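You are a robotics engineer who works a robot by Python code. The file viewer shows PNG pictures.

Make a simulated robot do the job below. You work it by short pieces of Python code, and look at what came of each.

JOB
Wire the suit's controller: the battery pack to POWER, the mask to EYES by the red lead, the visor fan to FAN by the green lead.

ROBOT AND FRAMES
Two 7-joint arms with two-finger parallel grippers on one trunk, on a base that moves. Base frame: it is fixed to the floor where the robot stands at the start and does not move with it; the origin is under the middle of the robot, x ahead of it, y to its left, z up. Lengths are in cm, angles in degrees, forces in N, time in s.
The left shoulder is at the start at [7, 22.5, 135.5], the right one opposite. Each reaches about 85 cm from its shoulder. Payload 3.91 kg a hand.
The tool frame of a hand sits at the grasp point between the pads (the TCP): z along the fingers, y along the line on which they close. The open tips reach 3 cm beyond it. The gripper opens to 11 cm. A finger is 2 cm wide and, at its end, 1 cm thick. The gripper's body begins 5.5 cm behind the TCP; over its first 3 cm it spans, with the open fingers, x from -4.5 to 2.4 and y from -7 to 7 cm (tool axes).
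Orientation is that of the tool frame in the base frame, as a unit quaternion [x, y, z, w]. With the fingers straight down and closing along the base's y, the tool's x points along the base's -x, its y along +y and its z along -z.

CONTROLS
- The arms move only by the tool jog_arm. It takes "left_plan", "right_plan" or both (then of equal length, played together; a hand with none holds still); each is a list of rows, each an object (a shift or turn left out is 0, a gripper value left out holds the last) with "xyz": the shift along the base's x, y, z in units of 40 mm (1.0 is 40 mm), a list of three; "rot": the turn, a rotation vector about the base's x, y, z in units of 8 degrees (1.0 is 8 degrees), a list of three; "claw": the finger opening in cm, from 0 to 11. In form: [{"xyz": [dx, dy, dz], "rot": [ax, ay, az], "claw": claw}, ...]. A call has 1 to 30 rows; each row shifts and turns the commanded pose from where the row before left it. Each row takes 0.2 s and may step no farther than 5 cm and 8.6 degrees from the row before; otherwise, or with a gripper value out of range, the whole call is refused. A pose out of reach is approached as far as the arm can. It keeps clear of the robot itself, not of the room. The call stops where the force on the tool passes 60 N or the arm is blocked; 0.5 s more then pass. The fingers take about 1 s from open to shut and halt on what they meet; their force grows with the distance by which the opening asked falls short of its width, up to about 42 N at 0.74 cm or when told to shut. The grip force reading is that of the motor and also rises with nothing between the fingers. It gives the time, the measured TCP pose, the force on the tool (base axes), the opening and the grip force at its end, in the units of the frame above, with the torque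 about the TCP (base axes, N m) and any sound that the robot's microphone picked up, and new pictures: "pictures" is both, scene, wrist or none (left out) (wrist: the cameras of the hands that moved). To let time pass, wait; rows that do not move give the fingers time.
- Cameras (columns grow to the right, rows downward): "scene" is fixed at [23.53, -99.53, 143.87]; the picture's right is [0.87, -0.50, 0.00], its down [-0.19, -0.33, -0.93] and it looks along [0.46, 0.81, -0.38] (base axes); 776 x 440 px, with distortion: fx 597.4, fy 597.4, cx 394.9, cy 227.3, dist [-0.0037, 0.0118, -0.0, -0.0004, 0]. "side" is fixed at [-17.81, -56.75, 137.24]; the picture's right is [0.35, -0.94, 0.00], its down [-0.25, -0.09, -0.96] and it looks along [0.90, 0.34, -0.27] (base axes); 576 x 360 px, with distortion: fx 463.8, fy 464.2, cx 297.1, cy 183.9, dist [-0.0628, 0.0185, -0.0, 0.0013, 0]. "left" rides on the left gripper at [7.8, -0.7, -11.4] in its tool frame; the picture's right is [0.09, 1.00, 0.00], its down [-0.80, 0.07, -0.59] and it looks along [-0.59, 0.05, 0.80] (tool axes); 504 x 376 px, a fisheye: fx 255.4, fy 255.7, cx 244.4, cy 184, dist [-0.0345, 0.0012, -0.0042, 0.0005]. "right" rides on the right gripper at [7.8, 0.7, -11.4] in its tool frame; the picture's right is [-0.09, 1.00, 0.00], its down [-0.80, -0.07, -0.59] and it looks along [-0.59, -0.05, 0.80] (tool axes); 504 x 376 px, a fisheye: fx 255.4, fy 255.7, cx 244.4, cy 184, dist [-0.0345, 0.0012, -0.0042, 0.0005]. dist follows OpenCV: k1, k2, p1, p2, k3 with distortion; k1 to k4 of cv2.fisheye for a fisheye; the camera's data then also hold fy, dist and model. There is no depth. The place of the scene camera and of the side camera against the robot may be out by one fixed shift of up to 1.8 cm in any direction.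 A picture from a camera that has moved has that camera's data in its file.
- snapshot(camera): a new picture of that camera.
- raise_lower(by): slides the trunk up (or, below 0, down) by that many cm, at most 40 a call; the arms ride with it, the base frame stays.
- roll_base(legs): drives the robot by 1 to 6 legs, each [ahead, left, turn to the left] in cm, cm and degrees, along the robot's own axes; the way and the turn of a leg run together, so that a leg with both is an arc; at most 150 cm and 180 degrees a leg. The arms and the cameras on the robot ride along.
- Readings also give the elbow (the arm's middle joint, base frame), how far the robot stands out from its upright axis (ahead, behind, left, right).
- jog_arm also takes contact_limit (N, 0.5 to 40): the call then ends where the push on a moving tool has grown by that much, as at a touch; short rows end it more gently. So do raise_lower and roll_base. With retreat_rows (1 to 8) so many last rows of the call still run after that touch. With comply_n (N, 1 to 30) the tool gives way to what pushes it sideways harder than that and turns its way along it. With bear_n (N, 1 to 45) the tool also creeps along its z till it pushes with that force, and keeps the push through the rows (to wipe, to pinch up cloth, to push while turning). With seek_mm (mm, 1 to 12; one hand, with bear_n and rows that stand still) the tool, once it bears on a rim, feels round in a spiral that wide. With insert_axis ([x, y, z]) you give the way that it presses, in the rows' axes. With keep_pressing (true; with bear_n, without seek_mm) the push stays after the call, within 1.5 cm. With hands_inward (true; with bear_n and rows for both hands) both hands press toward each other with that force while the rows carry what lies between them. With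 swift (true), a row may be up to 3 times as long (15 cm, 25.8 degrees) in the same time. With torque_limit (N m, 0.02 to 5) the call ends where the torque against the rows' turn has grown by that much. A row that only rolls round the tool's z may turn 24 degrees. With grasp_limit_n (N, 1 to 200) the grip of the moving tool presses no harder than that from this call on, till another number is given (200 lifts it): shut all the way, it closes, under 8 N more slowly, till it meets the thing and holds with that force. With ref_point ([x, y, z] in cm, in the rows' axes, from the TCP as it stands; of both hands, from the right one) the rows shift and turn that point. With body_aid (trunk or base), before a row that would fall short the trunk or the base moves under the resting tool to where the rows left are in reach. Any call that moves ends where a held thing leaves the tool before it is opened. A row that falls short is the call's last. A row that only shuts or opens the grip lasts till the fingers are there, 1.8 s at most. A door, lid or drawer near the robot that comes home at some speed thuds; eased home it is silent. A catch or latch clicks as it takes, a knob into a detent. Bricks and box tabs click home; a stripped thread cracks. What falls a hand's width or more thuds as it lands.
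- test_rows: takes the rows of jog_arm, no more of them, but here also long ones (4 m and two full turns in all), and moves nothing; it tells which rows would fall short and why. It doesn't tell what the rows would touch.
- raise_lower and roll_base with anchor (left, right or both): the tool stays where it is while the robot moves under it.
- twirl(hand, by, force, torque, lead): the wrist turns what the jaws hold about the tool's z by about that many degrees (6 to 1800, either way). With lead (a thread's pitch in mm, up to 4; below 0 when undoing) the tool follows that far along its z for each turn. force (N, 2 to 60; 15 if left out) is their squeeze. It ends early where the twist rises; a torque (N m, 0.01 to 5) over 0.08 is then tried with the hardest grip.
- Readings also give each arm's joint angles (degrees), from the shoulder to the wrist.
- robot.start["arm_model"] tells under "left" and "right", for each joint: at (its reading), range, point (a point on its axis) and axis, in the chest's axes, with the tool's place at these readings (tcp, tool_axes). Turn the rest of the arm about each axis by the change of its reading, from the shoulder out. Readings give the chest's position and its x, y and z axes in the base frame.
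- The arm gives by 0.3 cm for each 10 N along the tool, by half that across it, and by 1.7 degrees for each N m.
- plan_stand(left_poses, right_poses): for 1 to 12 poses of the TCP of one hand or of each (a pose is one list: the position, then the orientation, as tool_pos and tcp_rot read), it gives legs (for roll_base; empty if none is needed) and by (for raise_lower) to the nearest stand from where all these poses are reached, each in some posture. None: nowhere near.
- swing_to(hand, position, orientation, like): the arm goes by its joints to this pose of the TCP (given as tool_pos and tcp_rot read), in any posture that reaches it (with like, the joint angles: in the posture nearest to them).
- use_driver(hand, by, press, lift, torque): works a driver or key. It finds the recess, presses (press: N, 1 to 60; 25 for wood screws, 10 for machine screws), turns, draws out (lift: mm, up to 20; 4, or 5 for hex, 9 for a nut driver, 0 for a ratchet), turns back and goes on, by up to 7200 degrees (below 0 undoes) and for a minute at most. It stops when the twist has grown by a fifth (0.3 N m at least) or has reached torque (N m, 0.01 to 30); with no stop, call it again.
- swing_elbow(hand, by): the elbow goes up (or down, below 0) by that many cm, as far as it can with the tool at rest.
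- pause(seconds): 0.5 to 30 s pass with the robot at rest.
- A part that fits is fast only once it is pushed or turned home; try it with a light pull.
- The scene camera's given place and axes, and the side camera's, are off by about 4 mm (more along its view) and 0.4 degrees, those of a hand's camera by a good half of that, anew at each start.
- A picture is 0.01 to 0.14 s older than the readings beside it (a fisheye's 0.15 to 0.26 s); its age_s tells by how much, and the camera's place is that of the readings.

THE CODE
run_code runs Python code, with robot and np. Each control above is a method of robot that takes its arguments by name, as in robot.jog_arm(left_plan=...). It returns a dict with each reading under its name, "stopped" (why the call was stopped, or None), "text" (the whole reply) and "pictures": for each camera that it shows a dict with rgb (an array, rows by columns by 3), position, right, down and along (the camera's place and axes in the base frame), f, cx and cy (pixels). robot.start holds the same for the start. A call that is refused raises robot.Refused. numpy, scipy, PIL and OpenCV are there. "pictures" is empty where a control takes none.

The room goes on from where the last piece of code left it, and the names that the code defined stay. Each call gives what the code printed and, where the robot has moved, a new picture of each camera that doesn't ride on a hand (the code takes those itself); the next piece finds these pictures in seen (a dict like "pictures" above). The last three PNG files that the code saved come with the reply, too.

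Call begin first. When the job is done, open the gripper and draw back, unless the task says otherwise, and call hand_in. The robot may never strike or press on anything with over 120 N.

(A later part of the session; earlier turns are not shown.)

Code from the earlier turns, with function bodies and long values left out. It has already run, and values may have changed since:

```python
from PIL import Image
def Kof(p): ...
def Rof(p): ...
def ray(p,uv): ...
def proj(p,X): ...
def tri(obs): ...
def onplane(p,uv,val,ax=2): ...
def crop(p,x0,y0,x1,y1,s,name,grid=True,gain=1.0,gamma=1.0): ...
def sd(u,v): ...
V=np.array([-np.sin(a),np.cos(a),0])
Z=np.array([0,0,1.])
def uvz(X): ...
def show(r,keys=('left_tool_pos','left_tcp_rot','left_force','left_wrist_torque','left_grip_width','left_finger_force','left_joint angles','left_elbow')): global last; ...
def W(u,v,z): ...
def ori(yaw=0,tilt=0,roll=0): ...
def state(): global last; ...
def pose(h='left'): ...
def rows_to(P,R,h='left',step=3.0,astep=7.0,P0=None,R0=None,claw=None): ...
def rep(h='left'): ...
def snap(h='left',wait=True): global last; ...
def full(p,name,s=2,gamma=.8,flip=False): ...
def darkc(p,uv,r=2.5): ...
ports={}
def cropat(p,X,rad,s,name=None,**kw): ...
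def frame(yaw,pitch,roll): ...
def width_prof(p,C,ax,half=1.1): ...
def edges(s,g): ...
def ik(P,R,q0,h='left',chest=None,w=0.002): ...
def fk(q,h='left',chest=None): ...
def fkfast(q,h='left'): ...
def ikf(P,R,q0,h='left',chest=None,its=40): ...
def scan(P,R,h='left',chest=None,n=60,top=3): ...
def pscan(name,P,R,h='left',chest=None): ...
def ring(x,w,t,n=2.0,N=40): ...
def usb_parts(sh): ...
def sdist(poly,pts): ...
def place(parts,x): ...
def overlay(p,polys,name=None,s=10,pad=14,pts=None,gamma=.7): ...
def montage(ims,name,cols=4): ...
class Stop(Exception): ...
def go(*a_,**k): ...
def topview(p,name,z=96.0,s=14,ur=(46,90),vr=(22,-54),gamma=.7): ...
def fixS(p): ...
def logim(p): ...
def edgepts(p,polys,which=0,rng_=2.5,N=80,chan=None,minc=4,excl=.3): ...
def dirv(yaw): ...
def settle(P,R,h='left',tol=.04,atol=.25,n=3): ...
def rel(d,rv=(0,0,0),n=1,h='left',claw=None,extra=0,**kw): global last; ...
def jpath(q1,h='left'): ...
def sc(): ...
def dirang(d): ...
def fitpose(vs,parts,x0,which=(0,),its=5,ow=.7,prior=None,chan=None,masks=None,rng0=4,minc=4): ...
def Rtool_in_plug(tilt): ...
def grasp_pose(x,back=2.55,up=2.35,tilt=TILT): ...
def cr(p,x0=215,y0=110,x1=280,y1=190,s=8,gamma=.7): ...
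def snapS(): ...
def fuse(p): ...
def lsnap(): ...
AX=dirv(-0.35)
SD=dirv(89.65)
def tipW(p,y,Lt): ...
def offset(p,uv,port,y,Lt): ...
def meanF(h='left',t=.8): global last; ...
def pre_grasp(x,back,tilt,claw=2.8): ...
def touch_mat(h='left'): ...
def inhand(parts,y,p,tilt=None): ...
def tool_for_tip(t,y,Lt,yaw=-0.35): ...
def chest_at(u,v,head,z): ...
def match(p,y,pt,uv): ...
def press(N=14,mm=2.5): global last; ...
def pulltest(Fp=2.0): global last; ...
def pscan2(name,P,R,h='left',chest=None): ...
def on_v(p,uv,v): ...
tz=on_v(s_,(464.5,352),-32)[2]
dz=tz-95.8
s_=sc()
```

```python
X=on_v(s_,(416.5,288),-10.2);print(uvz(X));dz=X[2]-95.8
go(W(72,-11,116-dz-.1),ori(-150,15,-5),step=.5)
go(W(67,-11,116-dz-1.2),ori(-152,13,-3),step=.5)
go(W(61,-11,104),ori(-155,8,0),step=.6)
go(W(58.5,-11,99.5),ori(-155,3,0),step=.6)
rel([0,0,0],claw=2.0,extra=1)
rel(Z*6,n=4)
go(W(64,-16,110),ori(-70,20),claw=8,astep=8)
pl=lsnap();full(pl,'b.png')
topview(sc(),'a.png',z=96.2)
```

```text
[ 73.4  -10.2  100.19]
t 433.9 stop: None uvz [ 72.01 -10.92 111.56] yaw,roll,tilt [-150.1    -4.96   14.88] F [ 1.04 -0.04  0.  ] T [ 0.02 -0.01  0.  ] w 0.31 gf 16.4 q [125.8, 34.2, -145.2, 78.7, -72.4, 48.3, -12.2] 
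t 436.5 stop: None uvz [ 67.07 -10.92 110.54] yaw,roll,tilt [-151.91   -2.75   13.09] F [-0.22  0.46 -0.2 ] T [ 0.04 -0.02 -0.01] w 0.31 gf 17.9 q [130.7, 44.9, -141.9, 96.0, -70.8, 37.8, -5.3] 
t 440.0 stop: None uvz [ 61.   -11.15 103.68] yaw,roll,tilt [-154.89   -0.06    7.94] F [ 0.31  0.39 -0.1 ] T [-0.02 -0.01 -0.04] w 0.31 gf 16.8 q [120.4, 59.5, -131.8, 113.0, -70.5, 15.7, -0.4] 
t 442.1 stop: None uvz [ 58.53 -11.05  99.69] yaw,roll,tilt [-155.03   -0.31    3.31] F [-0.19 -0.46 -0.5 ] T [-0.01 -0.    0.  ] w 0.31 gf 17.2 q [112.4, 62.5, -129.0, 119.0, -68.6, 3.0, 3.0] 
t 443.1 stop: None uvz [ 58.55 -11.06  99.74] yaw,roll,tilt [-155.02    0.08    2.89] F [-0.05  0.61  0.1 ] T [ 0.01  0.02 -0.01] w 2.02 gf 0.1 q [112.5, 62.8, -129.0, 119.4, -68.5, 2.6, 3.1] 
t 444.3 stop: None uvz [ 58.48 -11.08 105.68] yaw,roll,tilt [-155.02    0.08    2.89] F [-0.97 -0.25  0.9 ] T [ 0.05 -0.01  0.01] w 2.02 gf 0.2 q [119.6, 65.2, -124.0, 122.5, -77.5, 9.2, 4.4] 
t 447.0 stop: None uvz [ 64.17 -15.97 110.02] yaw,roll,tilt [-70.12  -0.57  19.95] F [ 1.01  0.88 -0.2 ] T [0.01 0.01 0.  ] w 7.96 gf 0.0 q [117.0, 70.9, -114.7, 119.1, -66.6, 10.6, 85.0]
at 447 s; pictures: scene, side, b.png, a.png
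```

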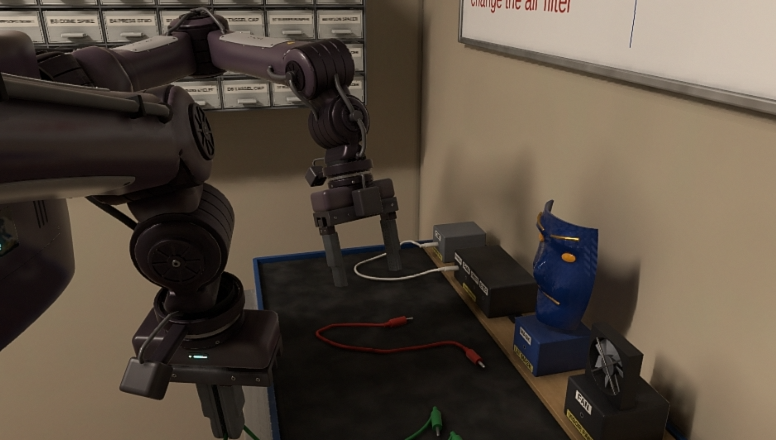

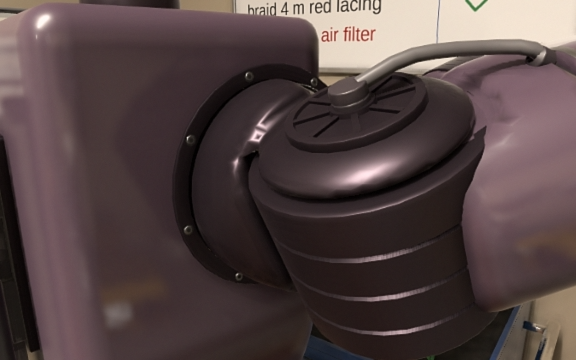

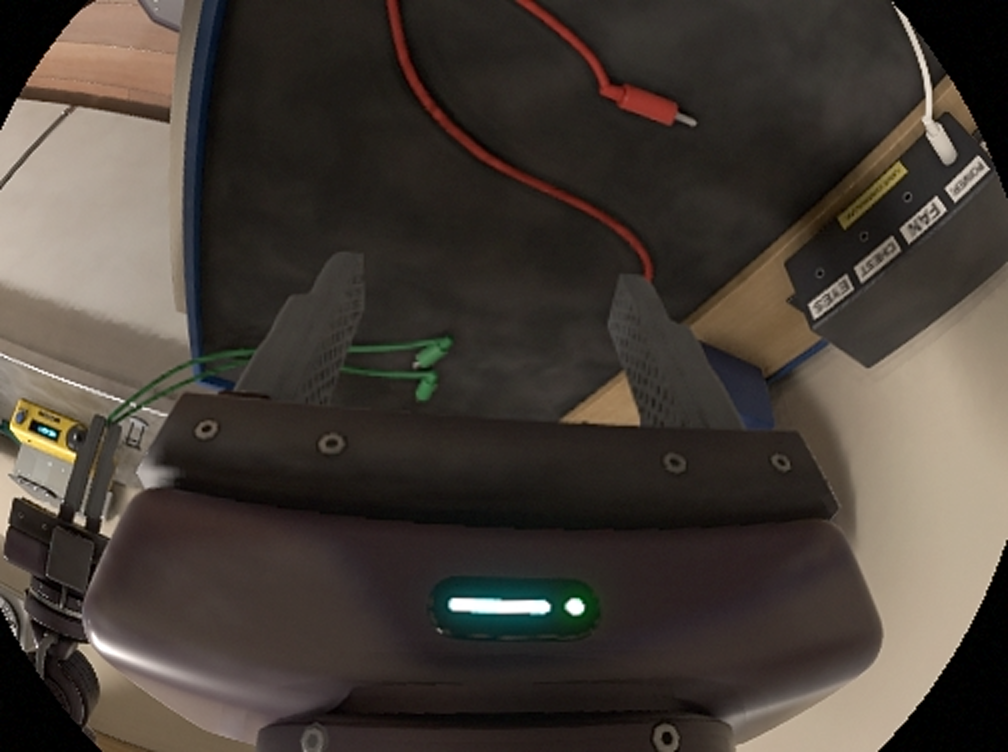

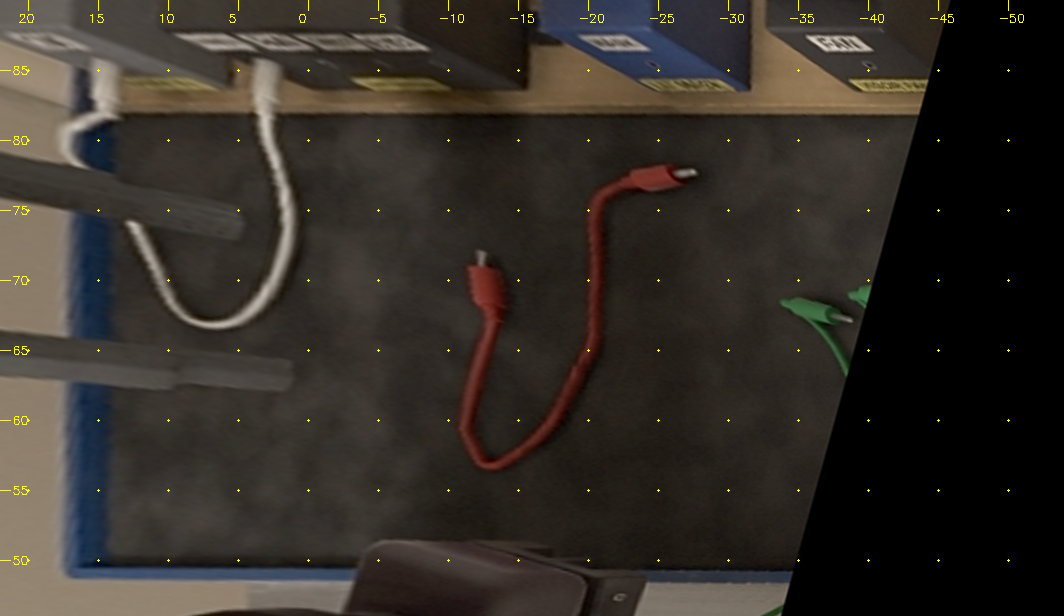

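```python
go(W(70,-2,113),ori(-50,20,-10),claw=8)
go(W(51,-33,107),ori(50,8,5),h='right',step=.8)
go(W(52.5,-20,103),ori(30,5,10),h='right',step=.7)
pl=lsnap();full(pl,'b.png')
s_=sc();crop(s_,260,300,520,440,4,'a.png',gamma=.7)
```

```text
t 449.2 stop: None uvz [ 69.98  -2.14 112.89] yaw,roll,tilt [-49.73  -9.64  20.02] F [-0.12  0.48  0.  ] T [0.01 0.   0.02] w 7.96 gf 0.1 q [119.7, 80.8, -112.7, 98.4, -78.6, 20.0, 77.3] 
t 452.8 stop: None uvz [ 51.   -33.03 106.95] yaw,roll,tilt [49.73  5.34  8.21] F [ 0.51 -0.39 -0.3 ] T [-0.02  0.   -0.02] w 0.3 gf 18.8 q [107.2, 14.0, -104.8, 111.3, -64.1, 11.4, 124.5] 
t 457.2 stop: None uvz [ 52.27 -19.89 103.06] yaw,roll,tilt [30.07  9.62  5.05] F [0.12 0.34 0.2 ] T [-0.02  0.04 -0.03] w 0.3 gf 19.0 q [98.4, -10.1, -103.8, 88.5, -63.9, 9.9, 145.8]
at 458 s; pictures: scene, side, b.png, a.png
```

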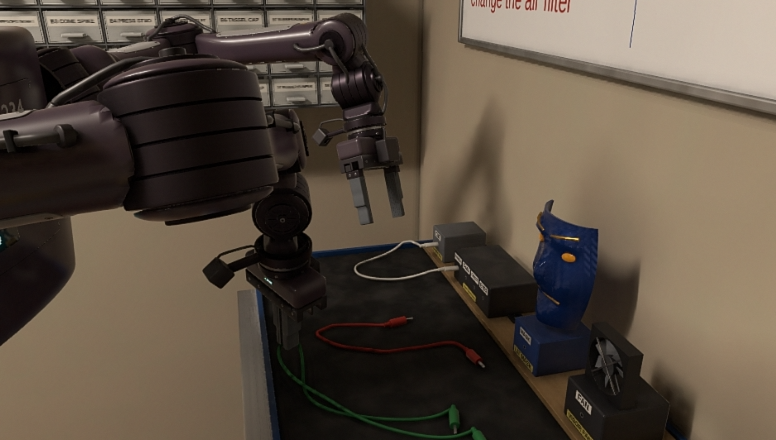

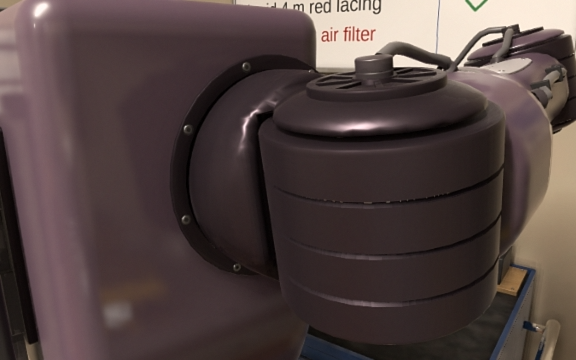

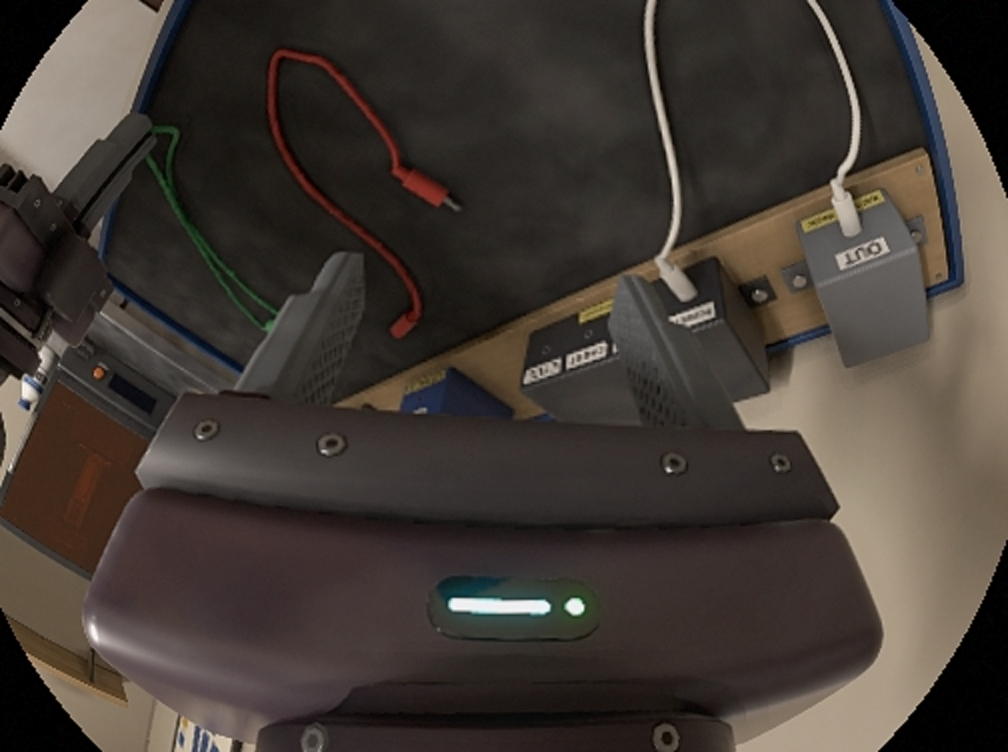

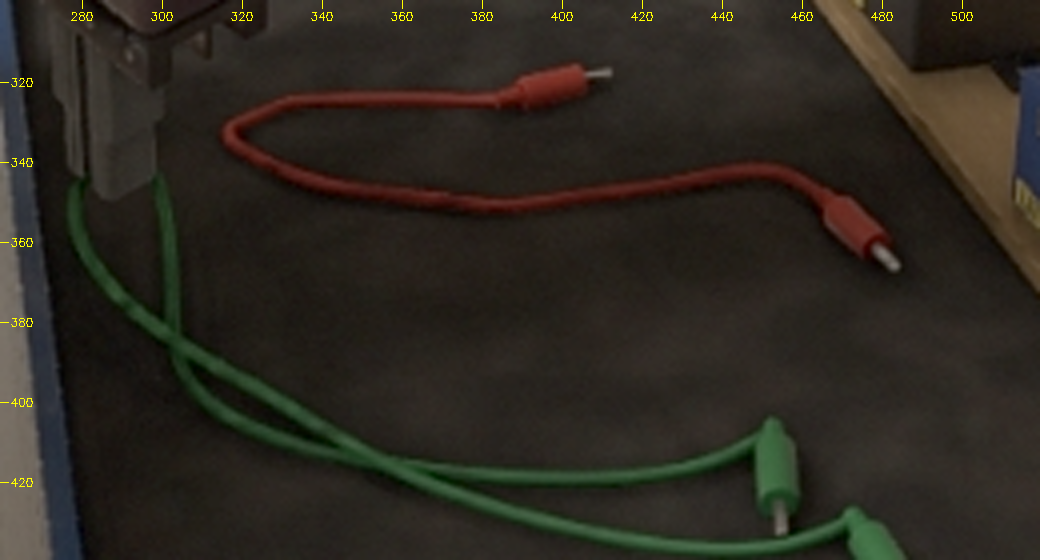

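```python
try: go(W(52,-14,102),ori(30,5,18),h='right',step=.7)
except Stop: pass
P,R=pose('right');go(np.r_[P[:2],99.7],R,h='right',step=.5,contact_limit=3)
rel([0,0,0],h='right',claw=2.0,extra=1)
rel(Z*6,n=4,h='right')
go(W(48,-40,112),ori(25,10,30),h='right')
go(W(44,-54,112),ori(15,20,55),h='right')
topview(sc(),'a.png',z=96.2)
```

```text
t 459.9 stop: None uvz [ 52.22 -13.92 101.83] yaw,roll,tilt [30.16 17.71  4.71] F [-0.66  0.14  0.  ] T [-0.    0.02 -0.01] w 0.3 gf 18.7 q [92.8, -16.0, -102.7, 78.7, -60.0, 12.5, 143.2] 
t 461.4 stop: None uvz [ 52.2  -13.98  99.73] yaw,roll,tilt [30.18 17.69  4.83] F [ 1.   -0.26  0.2 ] T [-0.01  0.01  0.01] w 0.3 gf 18.9 q [90.4, -16.4, -104.7, 77.5, -58.5, 11.0, 142.1] 
t 462.6 stop: None uvz [ 52.22 -13.95  99.75] yaw,roll,tilt [30.16 17.71  4.71] F [ 0.41  0.83 -0.4 ] T [-0.02  0.04  0.  ] w 2.0 gf 0.1 q [90.4, -16.5, -104.7, 77.3, -58.6, 11.2, 142.0] 
t 463.8 stop: None uvz [ 52.24 -13.98 105.84] yaw,roll,tilt [30.04 17.72  4.69] F [-0.46  0.6   0.1 ] T [-0.03  0.    0.01] w 2.0 gf 0.1 q [97.6, -15.1, -99.3, 80.8, -62.3, 15.7, 145.5] 
t 466.4 stop: None uvz [ 47.89 -40.   111.93] yaw,roll,tilt [25.28 30.28 10.14] F [ 0.2  -0.36 -0.7 ] T [0.01 0.02 0.  ] w 2.0 gf 0.1 q [98.1, 46.3, -93.4, 123.1, -60.9, 22.4, 136.1] 
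t 467.9 stop: None uvz [ 43.99 -54.31 111.98] yaw,roll,tilt [14.62 54.81 19.62] F [-0.34  0.12 -0.4 ] T [-0.02 -0.01  0.01] w 2.0 gf 0.1 q [85.5, 87.5, -93.2, 125.0, -47.6, 42.2, 121.0]
at 468 s; pictures: scene, side, a.png
```

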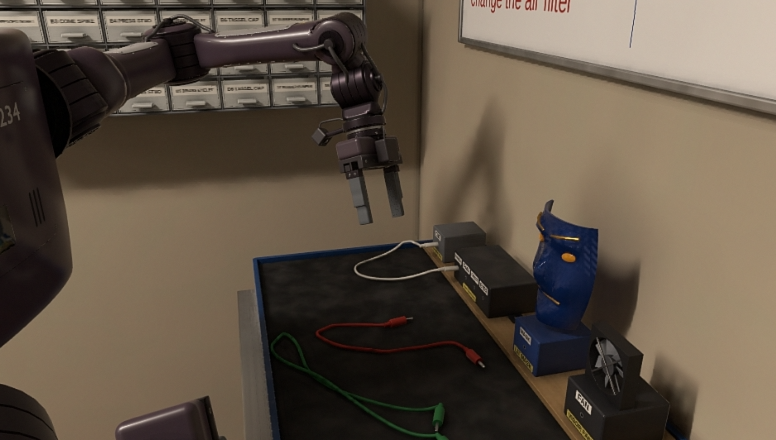

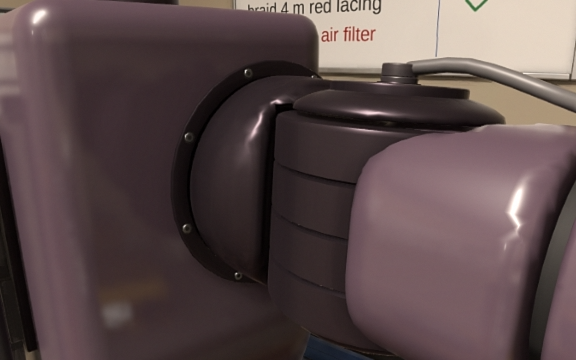

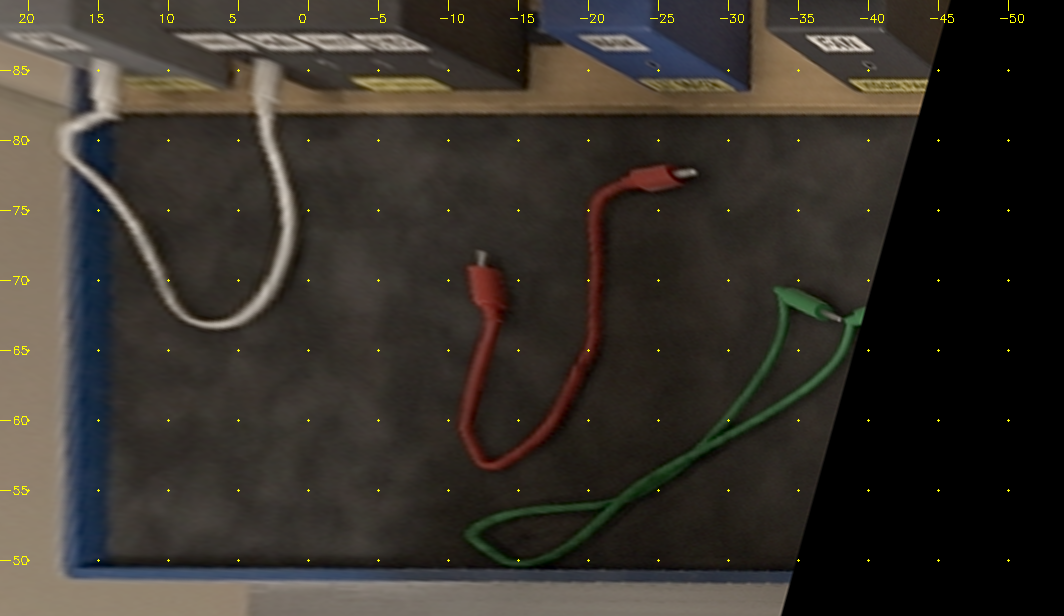

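```python
def jack_parts(sh):
    Lb,d,Lr,r1,r2,Lp=sh
    return [np.vstack([ring(0,d,d),ring(-Lb,d,d)]),np.vstack([ring(-Lb,r1,r1),ring(-Lb-Lr,r2,r2)]),np.vstack([ring(0,.35,.35),ring(Lp-.12,.35,.35),ring(Lp,.15,.15)])]
Cw=W(69.8,-12.6,96.4);jv=[]
for yw_,tl in [(-70,22),(-30,20),(10,15)]:
    go(Cw+dirv(yw_)*1+Z*6.5,ori(yw_,tl),claw=7);jv.append(lsnap())
ims=[]
for p in jv:
    cropat(p,Cw,45,7,'tmp.jpg',gamma=.7);ims.append(np.array(Image.open('tmp.jpg')))
montage(ims,'a.png',3)
```

```text
t 470.3 stop: None uvz [ 70.19 -13.33 102.85] yaw,roll,tilt [-69.96   0.21  21.88] F [-0.07 -0.53  0.  ] T [-0.01 -0.   -0.01] w 6.95 gf 0.0 q [107.8, 67.3, -120.7, 103.8, -53.5, 10.2, 72.5] 
t 472.3 stop: None uvz [ 70.68 -13.22 103.02] yaw,roll,tilt [-30.24  -0.31  19.91] F [-0.46 -0.63  0.4 ] T [ 0.02  0.   -0.02] w 6.95 gf 0.0 q [106.5, 65.7, -118.1, 109.4, -57.6, -6.9, 116.5] 
t 474.4 stop: None uvz [ 71.08 -12.41 102.81] yaw,roll,tilt [10.38  0.06 15.06] F [-0.75  0.12 -0.4 ] T [-0.02  0.06 -0.02] w 6.95 gf 0.1 q [102.0, 56.6, -112.9, 104.6, -71.2, -11.3, 162.2]
at 475 s; pictures: scene, side, a.png
```

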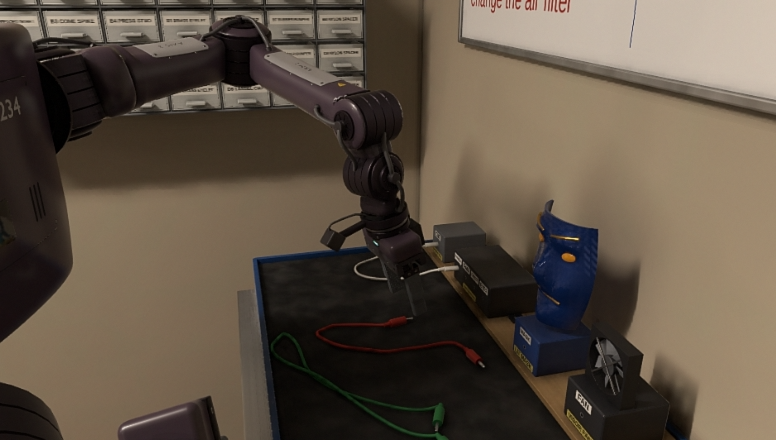

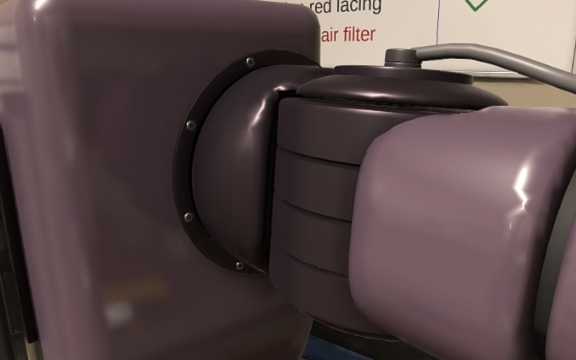

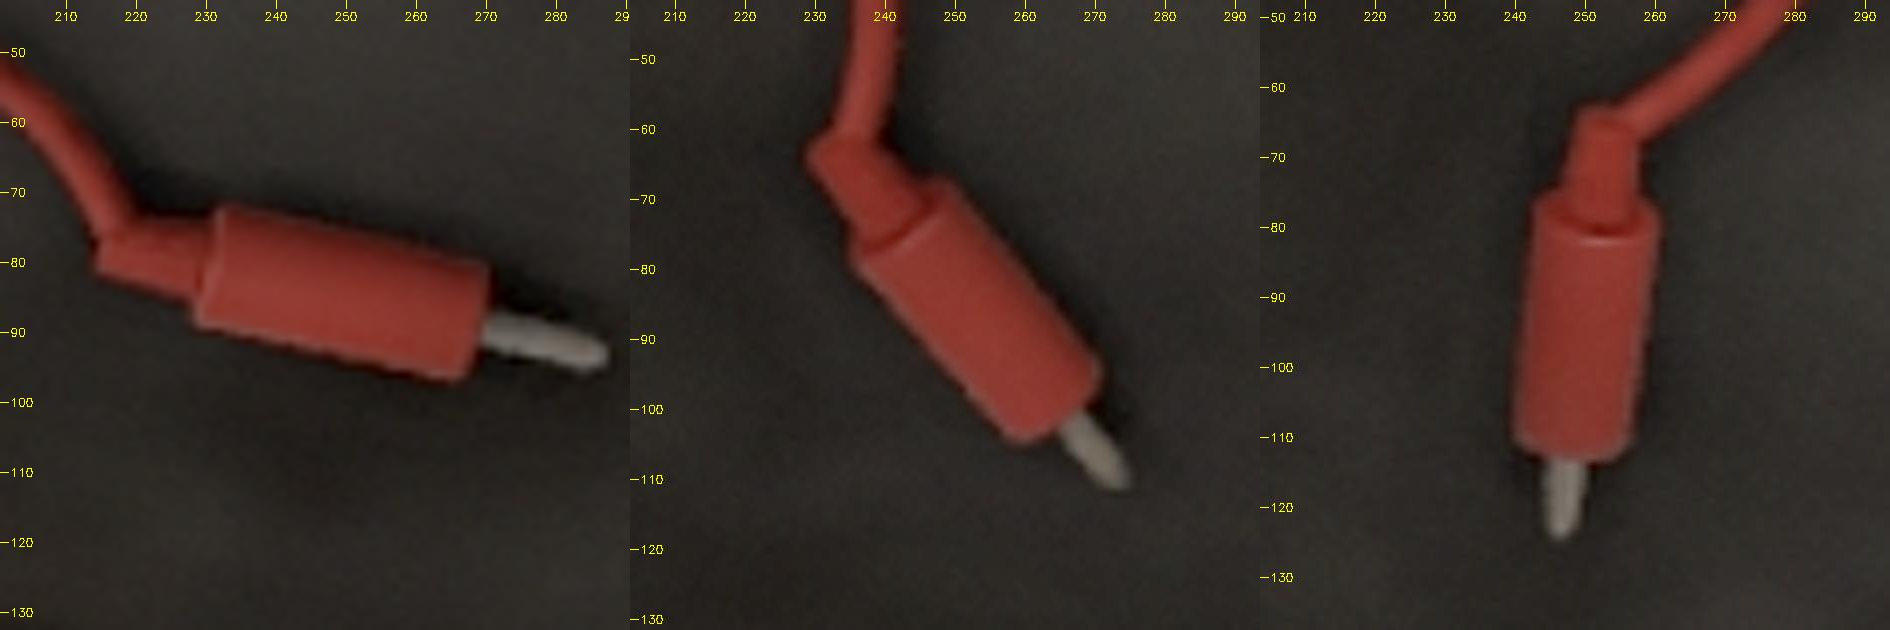

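```python
tip,e1=tri([(jv[0],(287.5,93)),(jv[1],(274.3,111)),(jv[2],(246.4,124.2))])
tail,e2=tri([(jv[0],(215.5,77.5)),(jv[1],(233,62.5)),(jv[2],(253.5,65))])
print(uvz(tip),e1,uvz(tail),e2,np.linalg.norm(tip-tail),dirang(tip-tail))
shJ=np.array([2.65,1.17,1.0,.75,.55,1.4])
d=(tip-tail)/np.linalg.norm(tip-tail)
redch=lambda p:40*np.log(p['rgb'][...,0].astype(float)+15)
xj,o,e,ims=fitpose(jv,jack_parts(shJ),np.r_[uvz(tip-1.4*d),*dirang(d),0],which=(0,2),chan=redch,prior=[.05,.05,.05,.005,.005,1],minc=3);print(xj,o.ravel(),e)
montage(ims,'a.png',3)
```

```text
[ 72.78 -11.94  95.99] [0.07 0.01 0.06] [ 67.67 -12.85  96.08] [0.06 0.02 0.07] 5.189418784291534 (np.float64(10.078720098796543), np.float64(-1.0363928652390773))
[ 70.86 -12.01  96.81  10.3   -0.05   0.03] [ 3.57 -2.84 -0.16 -0.9  -5.06 -0.75] 0.5670253521723332
at 475 s; pictures: a.png
```

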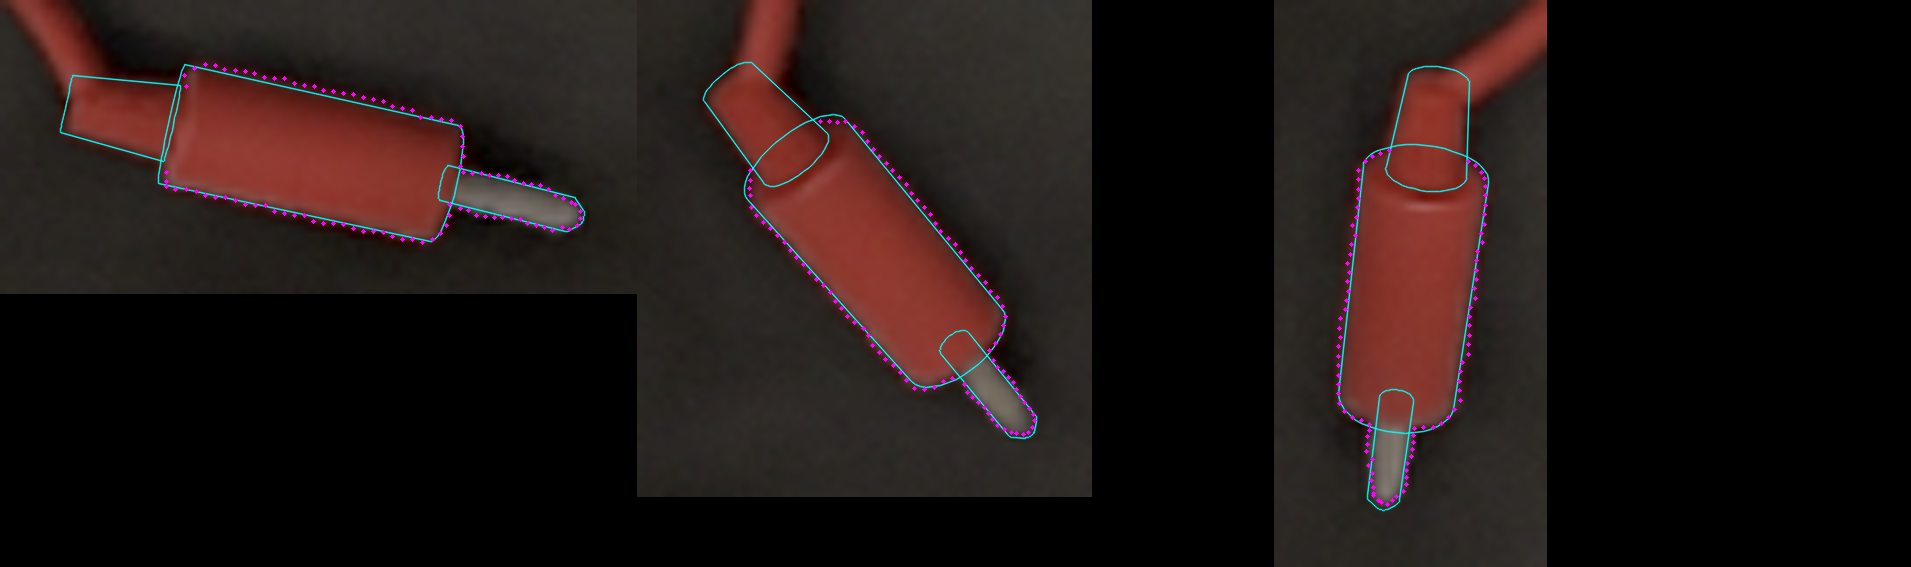

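```python
ZJ=96.35
shJ=np.array([2.6,1.2,1.0,.75,.55,1.4])
def jack_from(p,tipuv,tailuv):
    t=onplane(p,tipuv,ZJ);b=onplane(p,tailuv,ZJ);d=(t-b)/np.linalg.norm(t-b);print('len',np.linalg.norm(t-b))
    c=(t+b)/2+d*(2.5-1.4)
    return np.r_[uvz(c),dirang(d)[0],0,0]
xj=jack_from(jv[2],(246.4,124.2),(253.5,65));print(xj)
TILT=18
G,Rg=pre_grasp(xj,2.35,TILT,claw=2.8)
touch_mat();print(meanF())
pl=lsnap()
Lv=pl['R']*Rtool_in_plug(TILT).inv();y0=Lv.inv().apply(W(*xj[:3])-pl['tcp']);print(y0)
last=robot.jog_arm(left_plan=[{'claw':1.7}])
last=robot.jog_arm(left_plan=[{'claw':0}],grasp_limit_n=7);rep();print(meanF())
g1_=lsnap()
rel(Z*.45,n=3,extra=2);print(meanF(t=2));g2_=lsnap();rep()
montage([cr(pl,y0=105,y1=195),cr(g1_,y0=105,y1=195),cr(g2_,y0=105,y1=195)],'a.png')
```

```text
len 5.039454749209011
[ 71.18 -12.28  96.35  10.17   0.     0.  ]
t 476.1 stop: None uvz [ 68.62 -12.57 103.02] yaw,roll,tilt [10.25  0.07 18.3 ] F [ 0.05 -0.19  0.8 ] T [0.05 0.01 0.02] w 5.74 gf 0.0 q [102.2, 58.9, -112.9, 111.9, -72.0, -16.6, 166.7] 
t 477.3 stop: None uvz [ 69.01 -12.75 100.61] yaw,roll,tilt [ 9.89 -0.01 17.74] F [-0.12 -0.34  0.8 ] T [ 0.02 -0.03  0.  ] w 3.95 gf 0.1 q [99.0, 58.0, -113.6, 109.7, -68.6, -18.2, 164.8] 
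t 480.5 stop: stopped in row 13 (left hand): the force on the tool changed by as much as was asked; the commanded pose now lies on the row's line, as far along as the tool got uvz [ 68.91 -12.86  99.18] yaw,roll,tilt [ 9.91  0.11 17.85] F [-0.27 -0.17  2.  ] T [0.   0.06 0.  ] w 2.74 gf 0.0 q [96.8, 57.5, -114.0, 108.5, -66.5, -19.5, 163.9] 
[-0.71 -0.69  1.62]
[ 2.3   0.17 -2.87]
t 484.0 stop: None uvz [ 68.92 -12.88  99.18] yaw,roll,tilt [ 9.91  0.11 17.73] F [ 0.05 -0.19  1.9 ] T [-0.02 -0.    0.  ] w 1.11 gf 8.7 q [96.8, 57.3, -113.9, 108.4, -66.7, -19.4, 164.1] 
[0.2  0.54 1.8 ]
t 486.4 stop: None uvz [ 68.95 -12.89  99.46] yaw,roll,tilt [ 9.91  0.11 17.73] F [ 0.54 -0.48  0.  ] T [ 0.01 -0.02  0.02] w 1.11 gf 8.4 q [97.2, 57.5, -113.6, 108.6, -67.3, -19.1, 164.3] 
[ 0.09 -0.01 -0.11]
t 488.9 stop: None uvz [ 68.95 -12.88  99.45] yaw,roll,tilt [ 9.91  0.11 17.73] F [ 0.87  0.63 -0.3 ] T [-0.01  0.02 -0.02] w 1.11 gf 8.2 q [97.2, 57.5, -113.6, 108.6, -67.3, -19.1, 164.3]
at 489 s; pictures: scene, side, a.png
```

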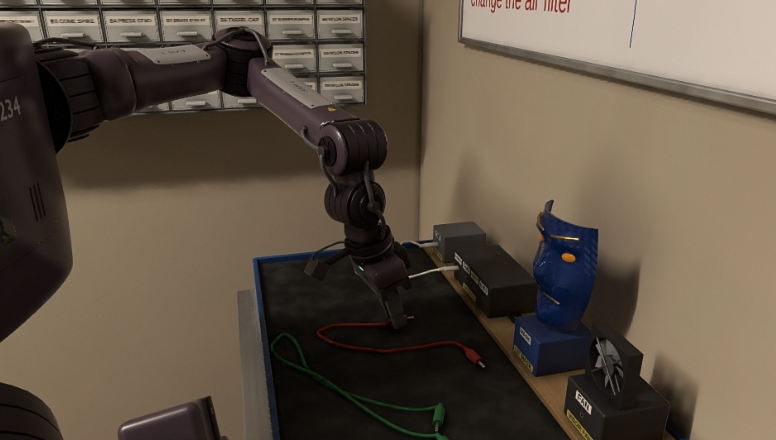

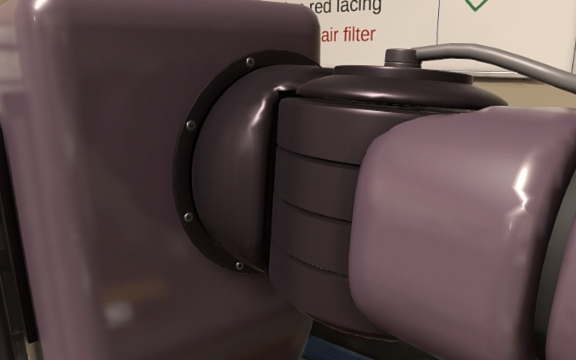

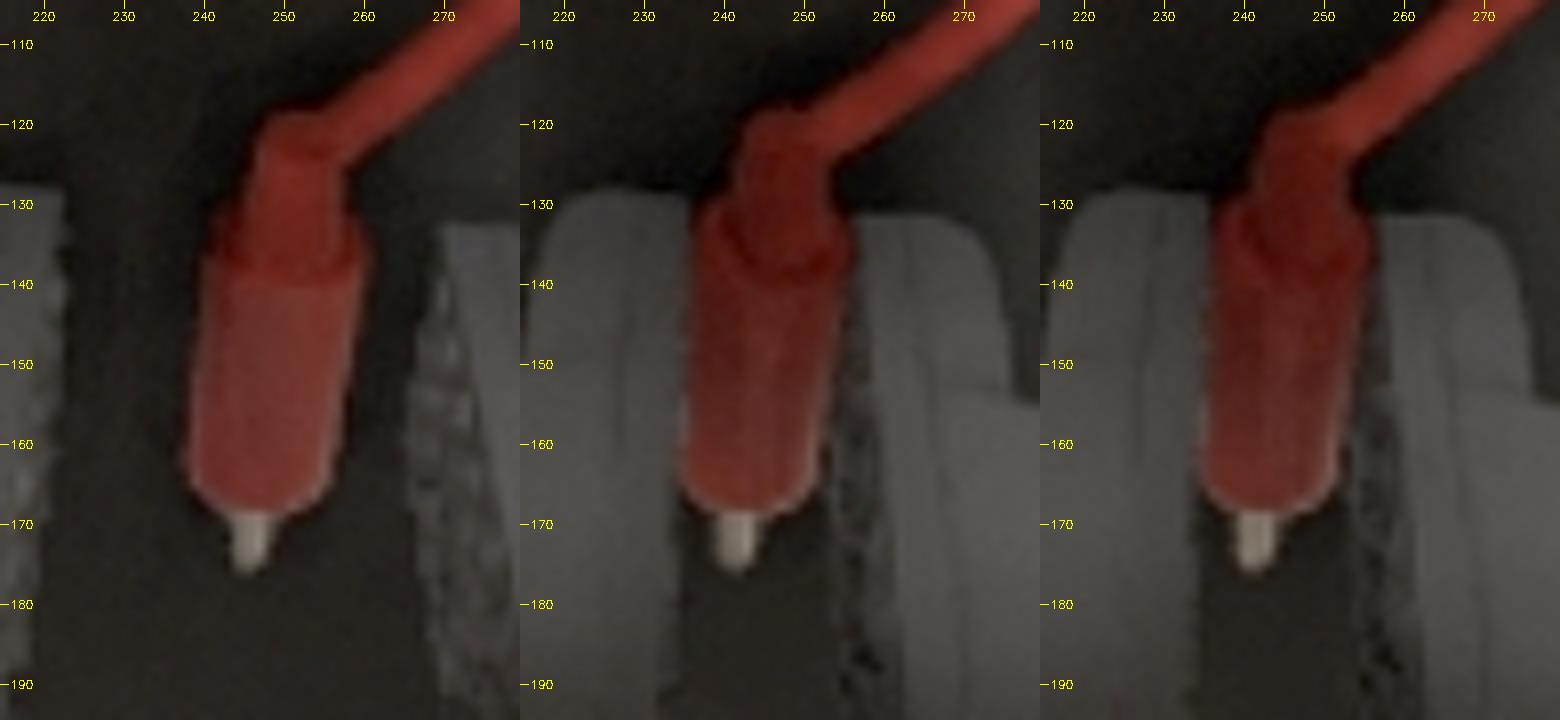

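```python
last=robot.jog_arm(left_plan=[{'claw':0},{},{}],grasp_limit_n=26);rep();print(meanF(t=4));g3_=lsnap();rep()
yIn=match(g3_,[2.3,0,-2.87,0,0,0],[1.4,0,0],(241.2,175.2));print(yIn)
montage([cr(g2_,y0=105,y1=195),cr(g3_,y0=105,y1=195),overlay(g3_,[proj(g3_,q) for q in inhand(jack_parts(shJ),yIn,g3_)],s=9,pad=8)],'a.png')
```

```text
t 489.6 stop: None uvz [ 68.92 -12.91  99.48] yaw,roll,tilt [10.23 -0.05 18.08] F [0.36 0.2  0.8 ] T [0.01 0.02 0.  ] w 1.09 gf 23.0 q [97.1, 57.7, -113.6, 109.0, -67.1, -19.6, 164.3] 
[-0.01 -0.07 -0.12]
t 494.1 stop: None uvz [ 68.92 -12.91  99.48] yaw,roll,tilt [10.23 -0.05 18.08] F [ 0.27 -0.65 -0.4 ] T [ 0.03 -0.01  0.04] w 1.09 gf 23.8 q [97.1, 57.7, -113.6, 109.0, -67.1, -19.6, 164.3] 
[ 2.43  0.02 -2.87  0.    0.    0.  ]
at 494 s; pictures: scene, side, a.png
```

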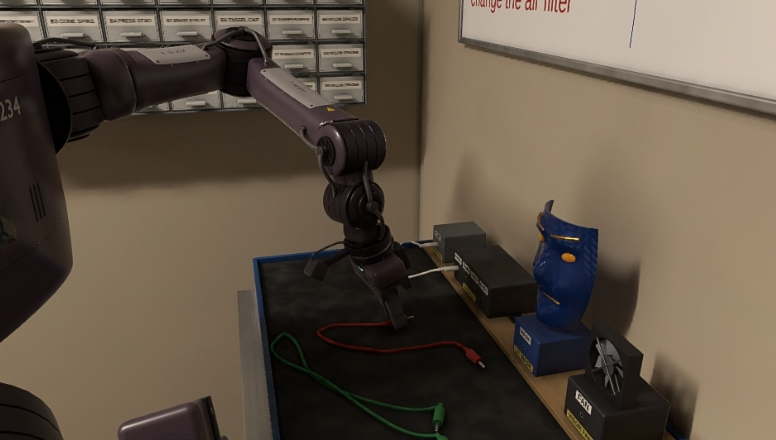

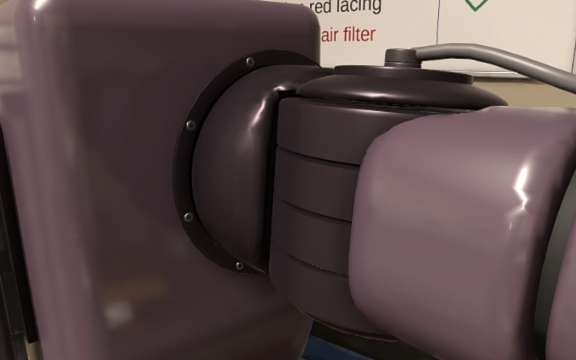

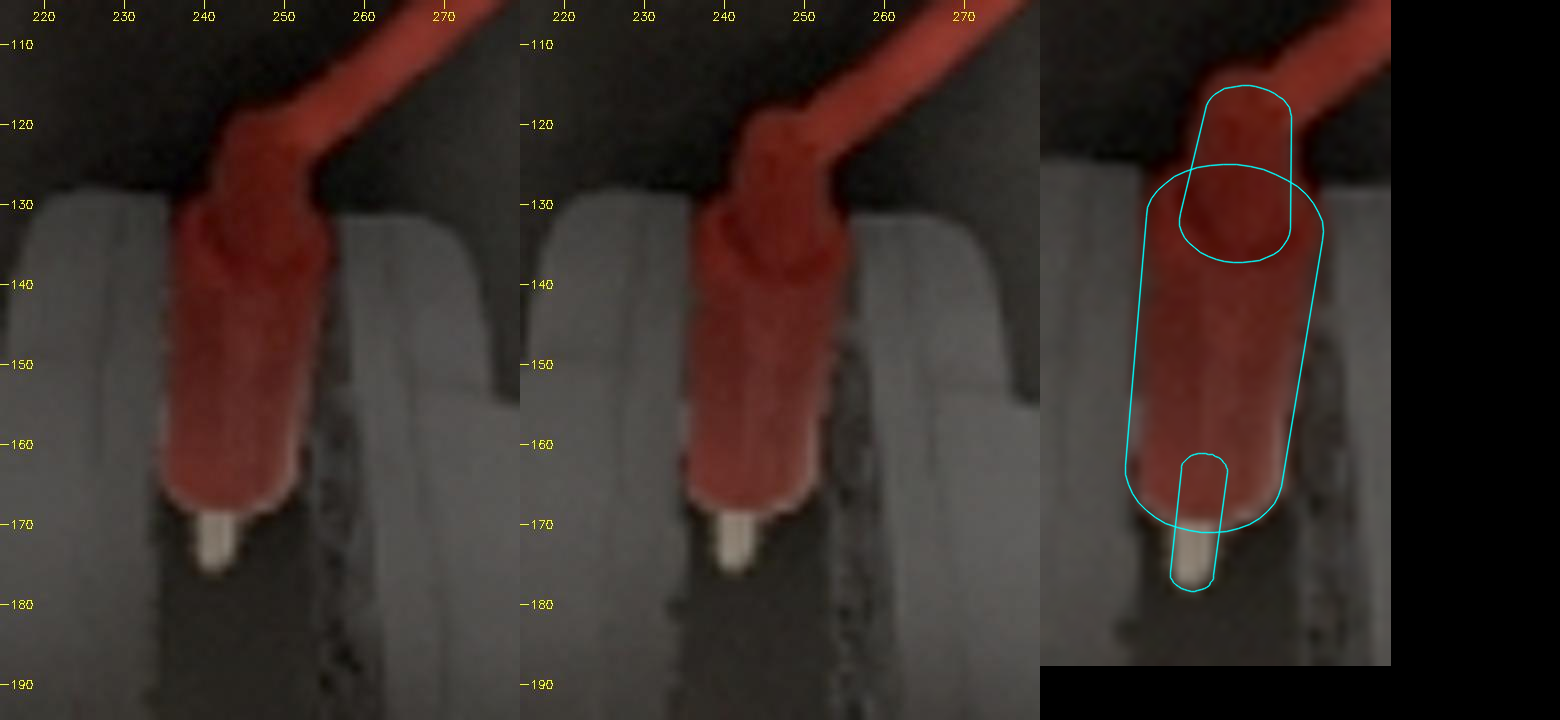

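```python
yIn=match(g3_,[2.3,0,-2.87,0,0,0],[1.4,0,0],(241.2,174.1));print(yIn)
def approach(name,gap=1.5):
    Pp,Rp=tool_for_tip(ports[name]-AX*gap,yIn,1.4)
    go(Pp-AX*2.5+Z*.5,Rp,step=1.0,astep=4);go(Pp,Rp,step=.7)
    p=lsnap();print('predicted port px',proj(p,ports[name]));return p
rel(Z*3,n=5)
pl=approach('EYES');full(pl,'a.png');crop(pl,210,145,280,212,12,'b.png',gamma=.6)
```

```text
[ 2.3   0.01 -2.87  0.    0.    0.  ]
t 495.6 stop: None uvz [ 68.94 -12.85 102.63] yaw,roll,tilt [10.23 -0.05 18.08] F [-0.51 -0.03 -0.2 ] T [ 0.   -0.02  0.  ] w 1.09 gf 23.5 q [100.1, 58.9, -111.1, 111.0, -71.9, -17.2, 165.6] 
t 497.5 stop: None uvz [ 75.68 -13.78 102.75] yaw,roll,tilt [-0.21  0.17 17.73] F [0.29 0.49 0.1 ] T [-0.    0.01  0.01] w 1.09 gf 23.4 q [100.1, 53.0, -111.9, 95.8, -65.9, -10.4, 146.4] 
t 498.6 stop: None uvz [ 78.18 -13.69 102.1 ] yaw,roll,tilt [-0.83 -0.02 18.22] F [-0.85  0.09  0.3 ] T [ 0.04 -0.02  0.  ] w 1.09 gf 23.3 q [98.7, 50.6, -111.7, 89.6, -63.9, -9.0, 142.6] 
predicted port px [[239.87 187.15]]
at 499 s; pictures: scene, side, a.png, b.png
```

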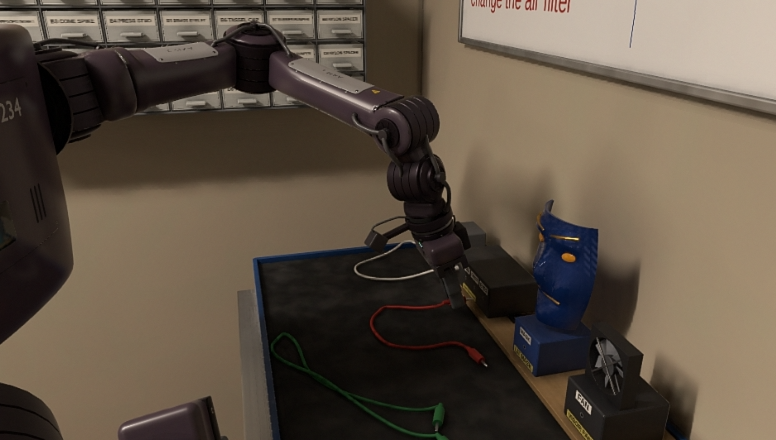

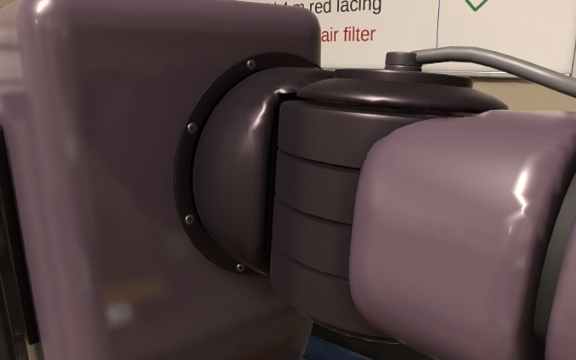

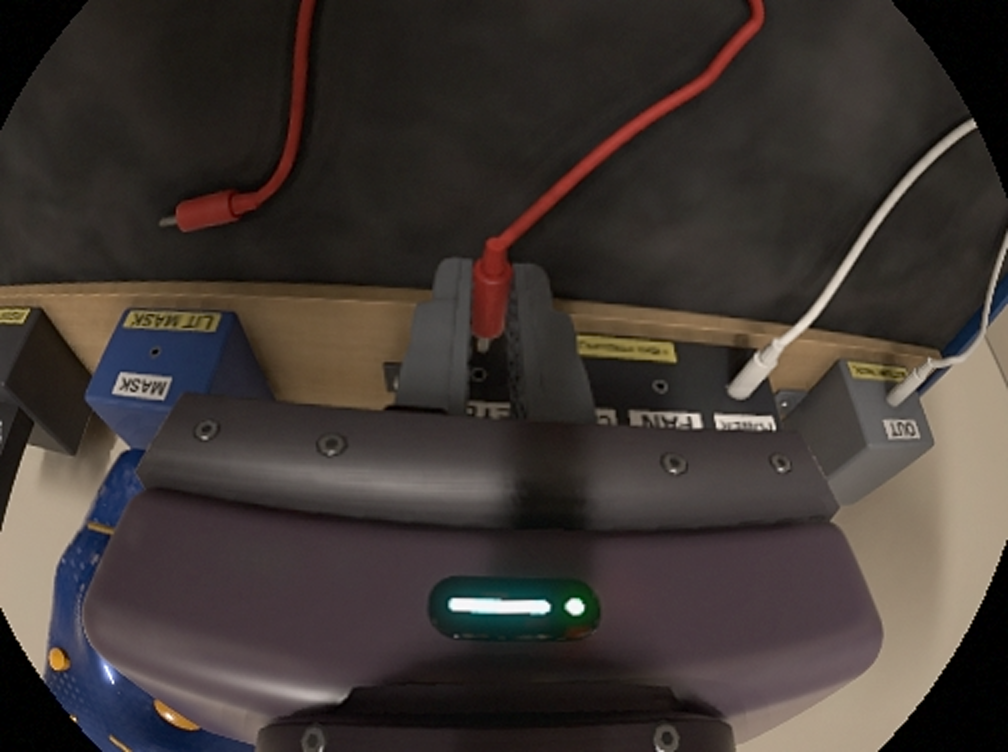

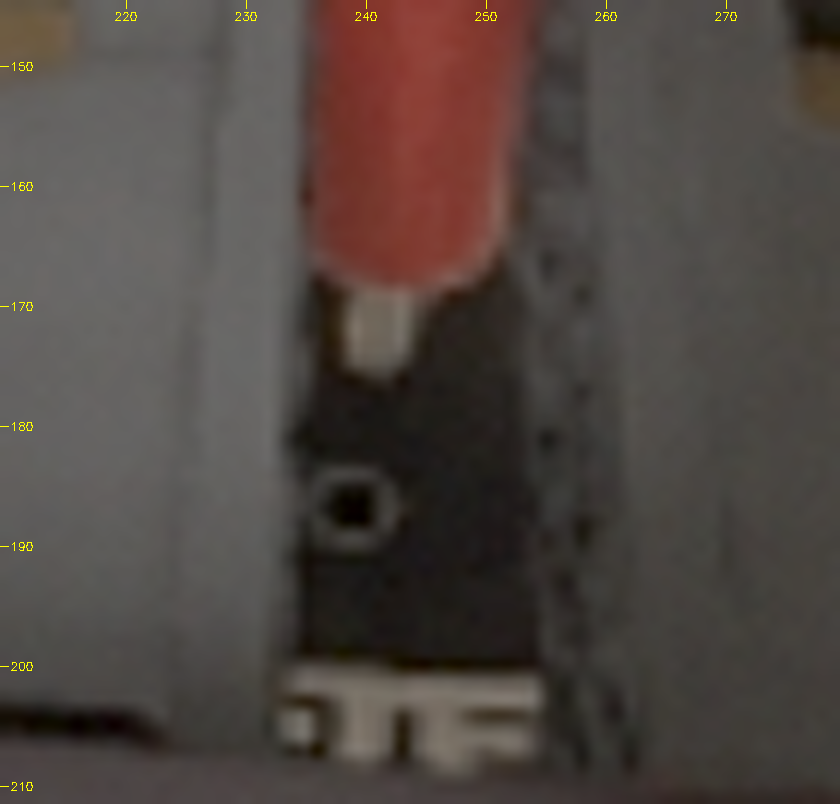

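```python
e=offset(pl,(238.8,186.8),ports['EYES'],yIn,1.4)
rel(AX*(e@AX-.6)+SD*(e@SD)+Z*e[2],n=4,extra=2)
pl=lsnap();print(proj(pl,ports['EYES']));crop(pl,215,150,275,210,14,'b.png',gamma=.6)
s_=snapS();cropat(s_,ports['EYES'],25,16,'a.png',gamma=.6)
```

```text
port-tip: ahead 1.52 left -0.08 up 0.07  port seen [ 83.35 -13.89  99.38]
t 502.0 stop: None uvz [ 79.03 -13.77 102.39] yaw,roll,tilt [-0.83 -0.02 18.22] F [0.14 0.66 0.9 ] T [ 0.05 -0.02  0.01] w 1.09 gf 23.3 q [98.4, 49.4, -111.4, 87.3, -63.9, -8.3, 141.7] 
[[241.56 177.97]]
at 503 s; pictures: scene, side, b.png, a.png
```

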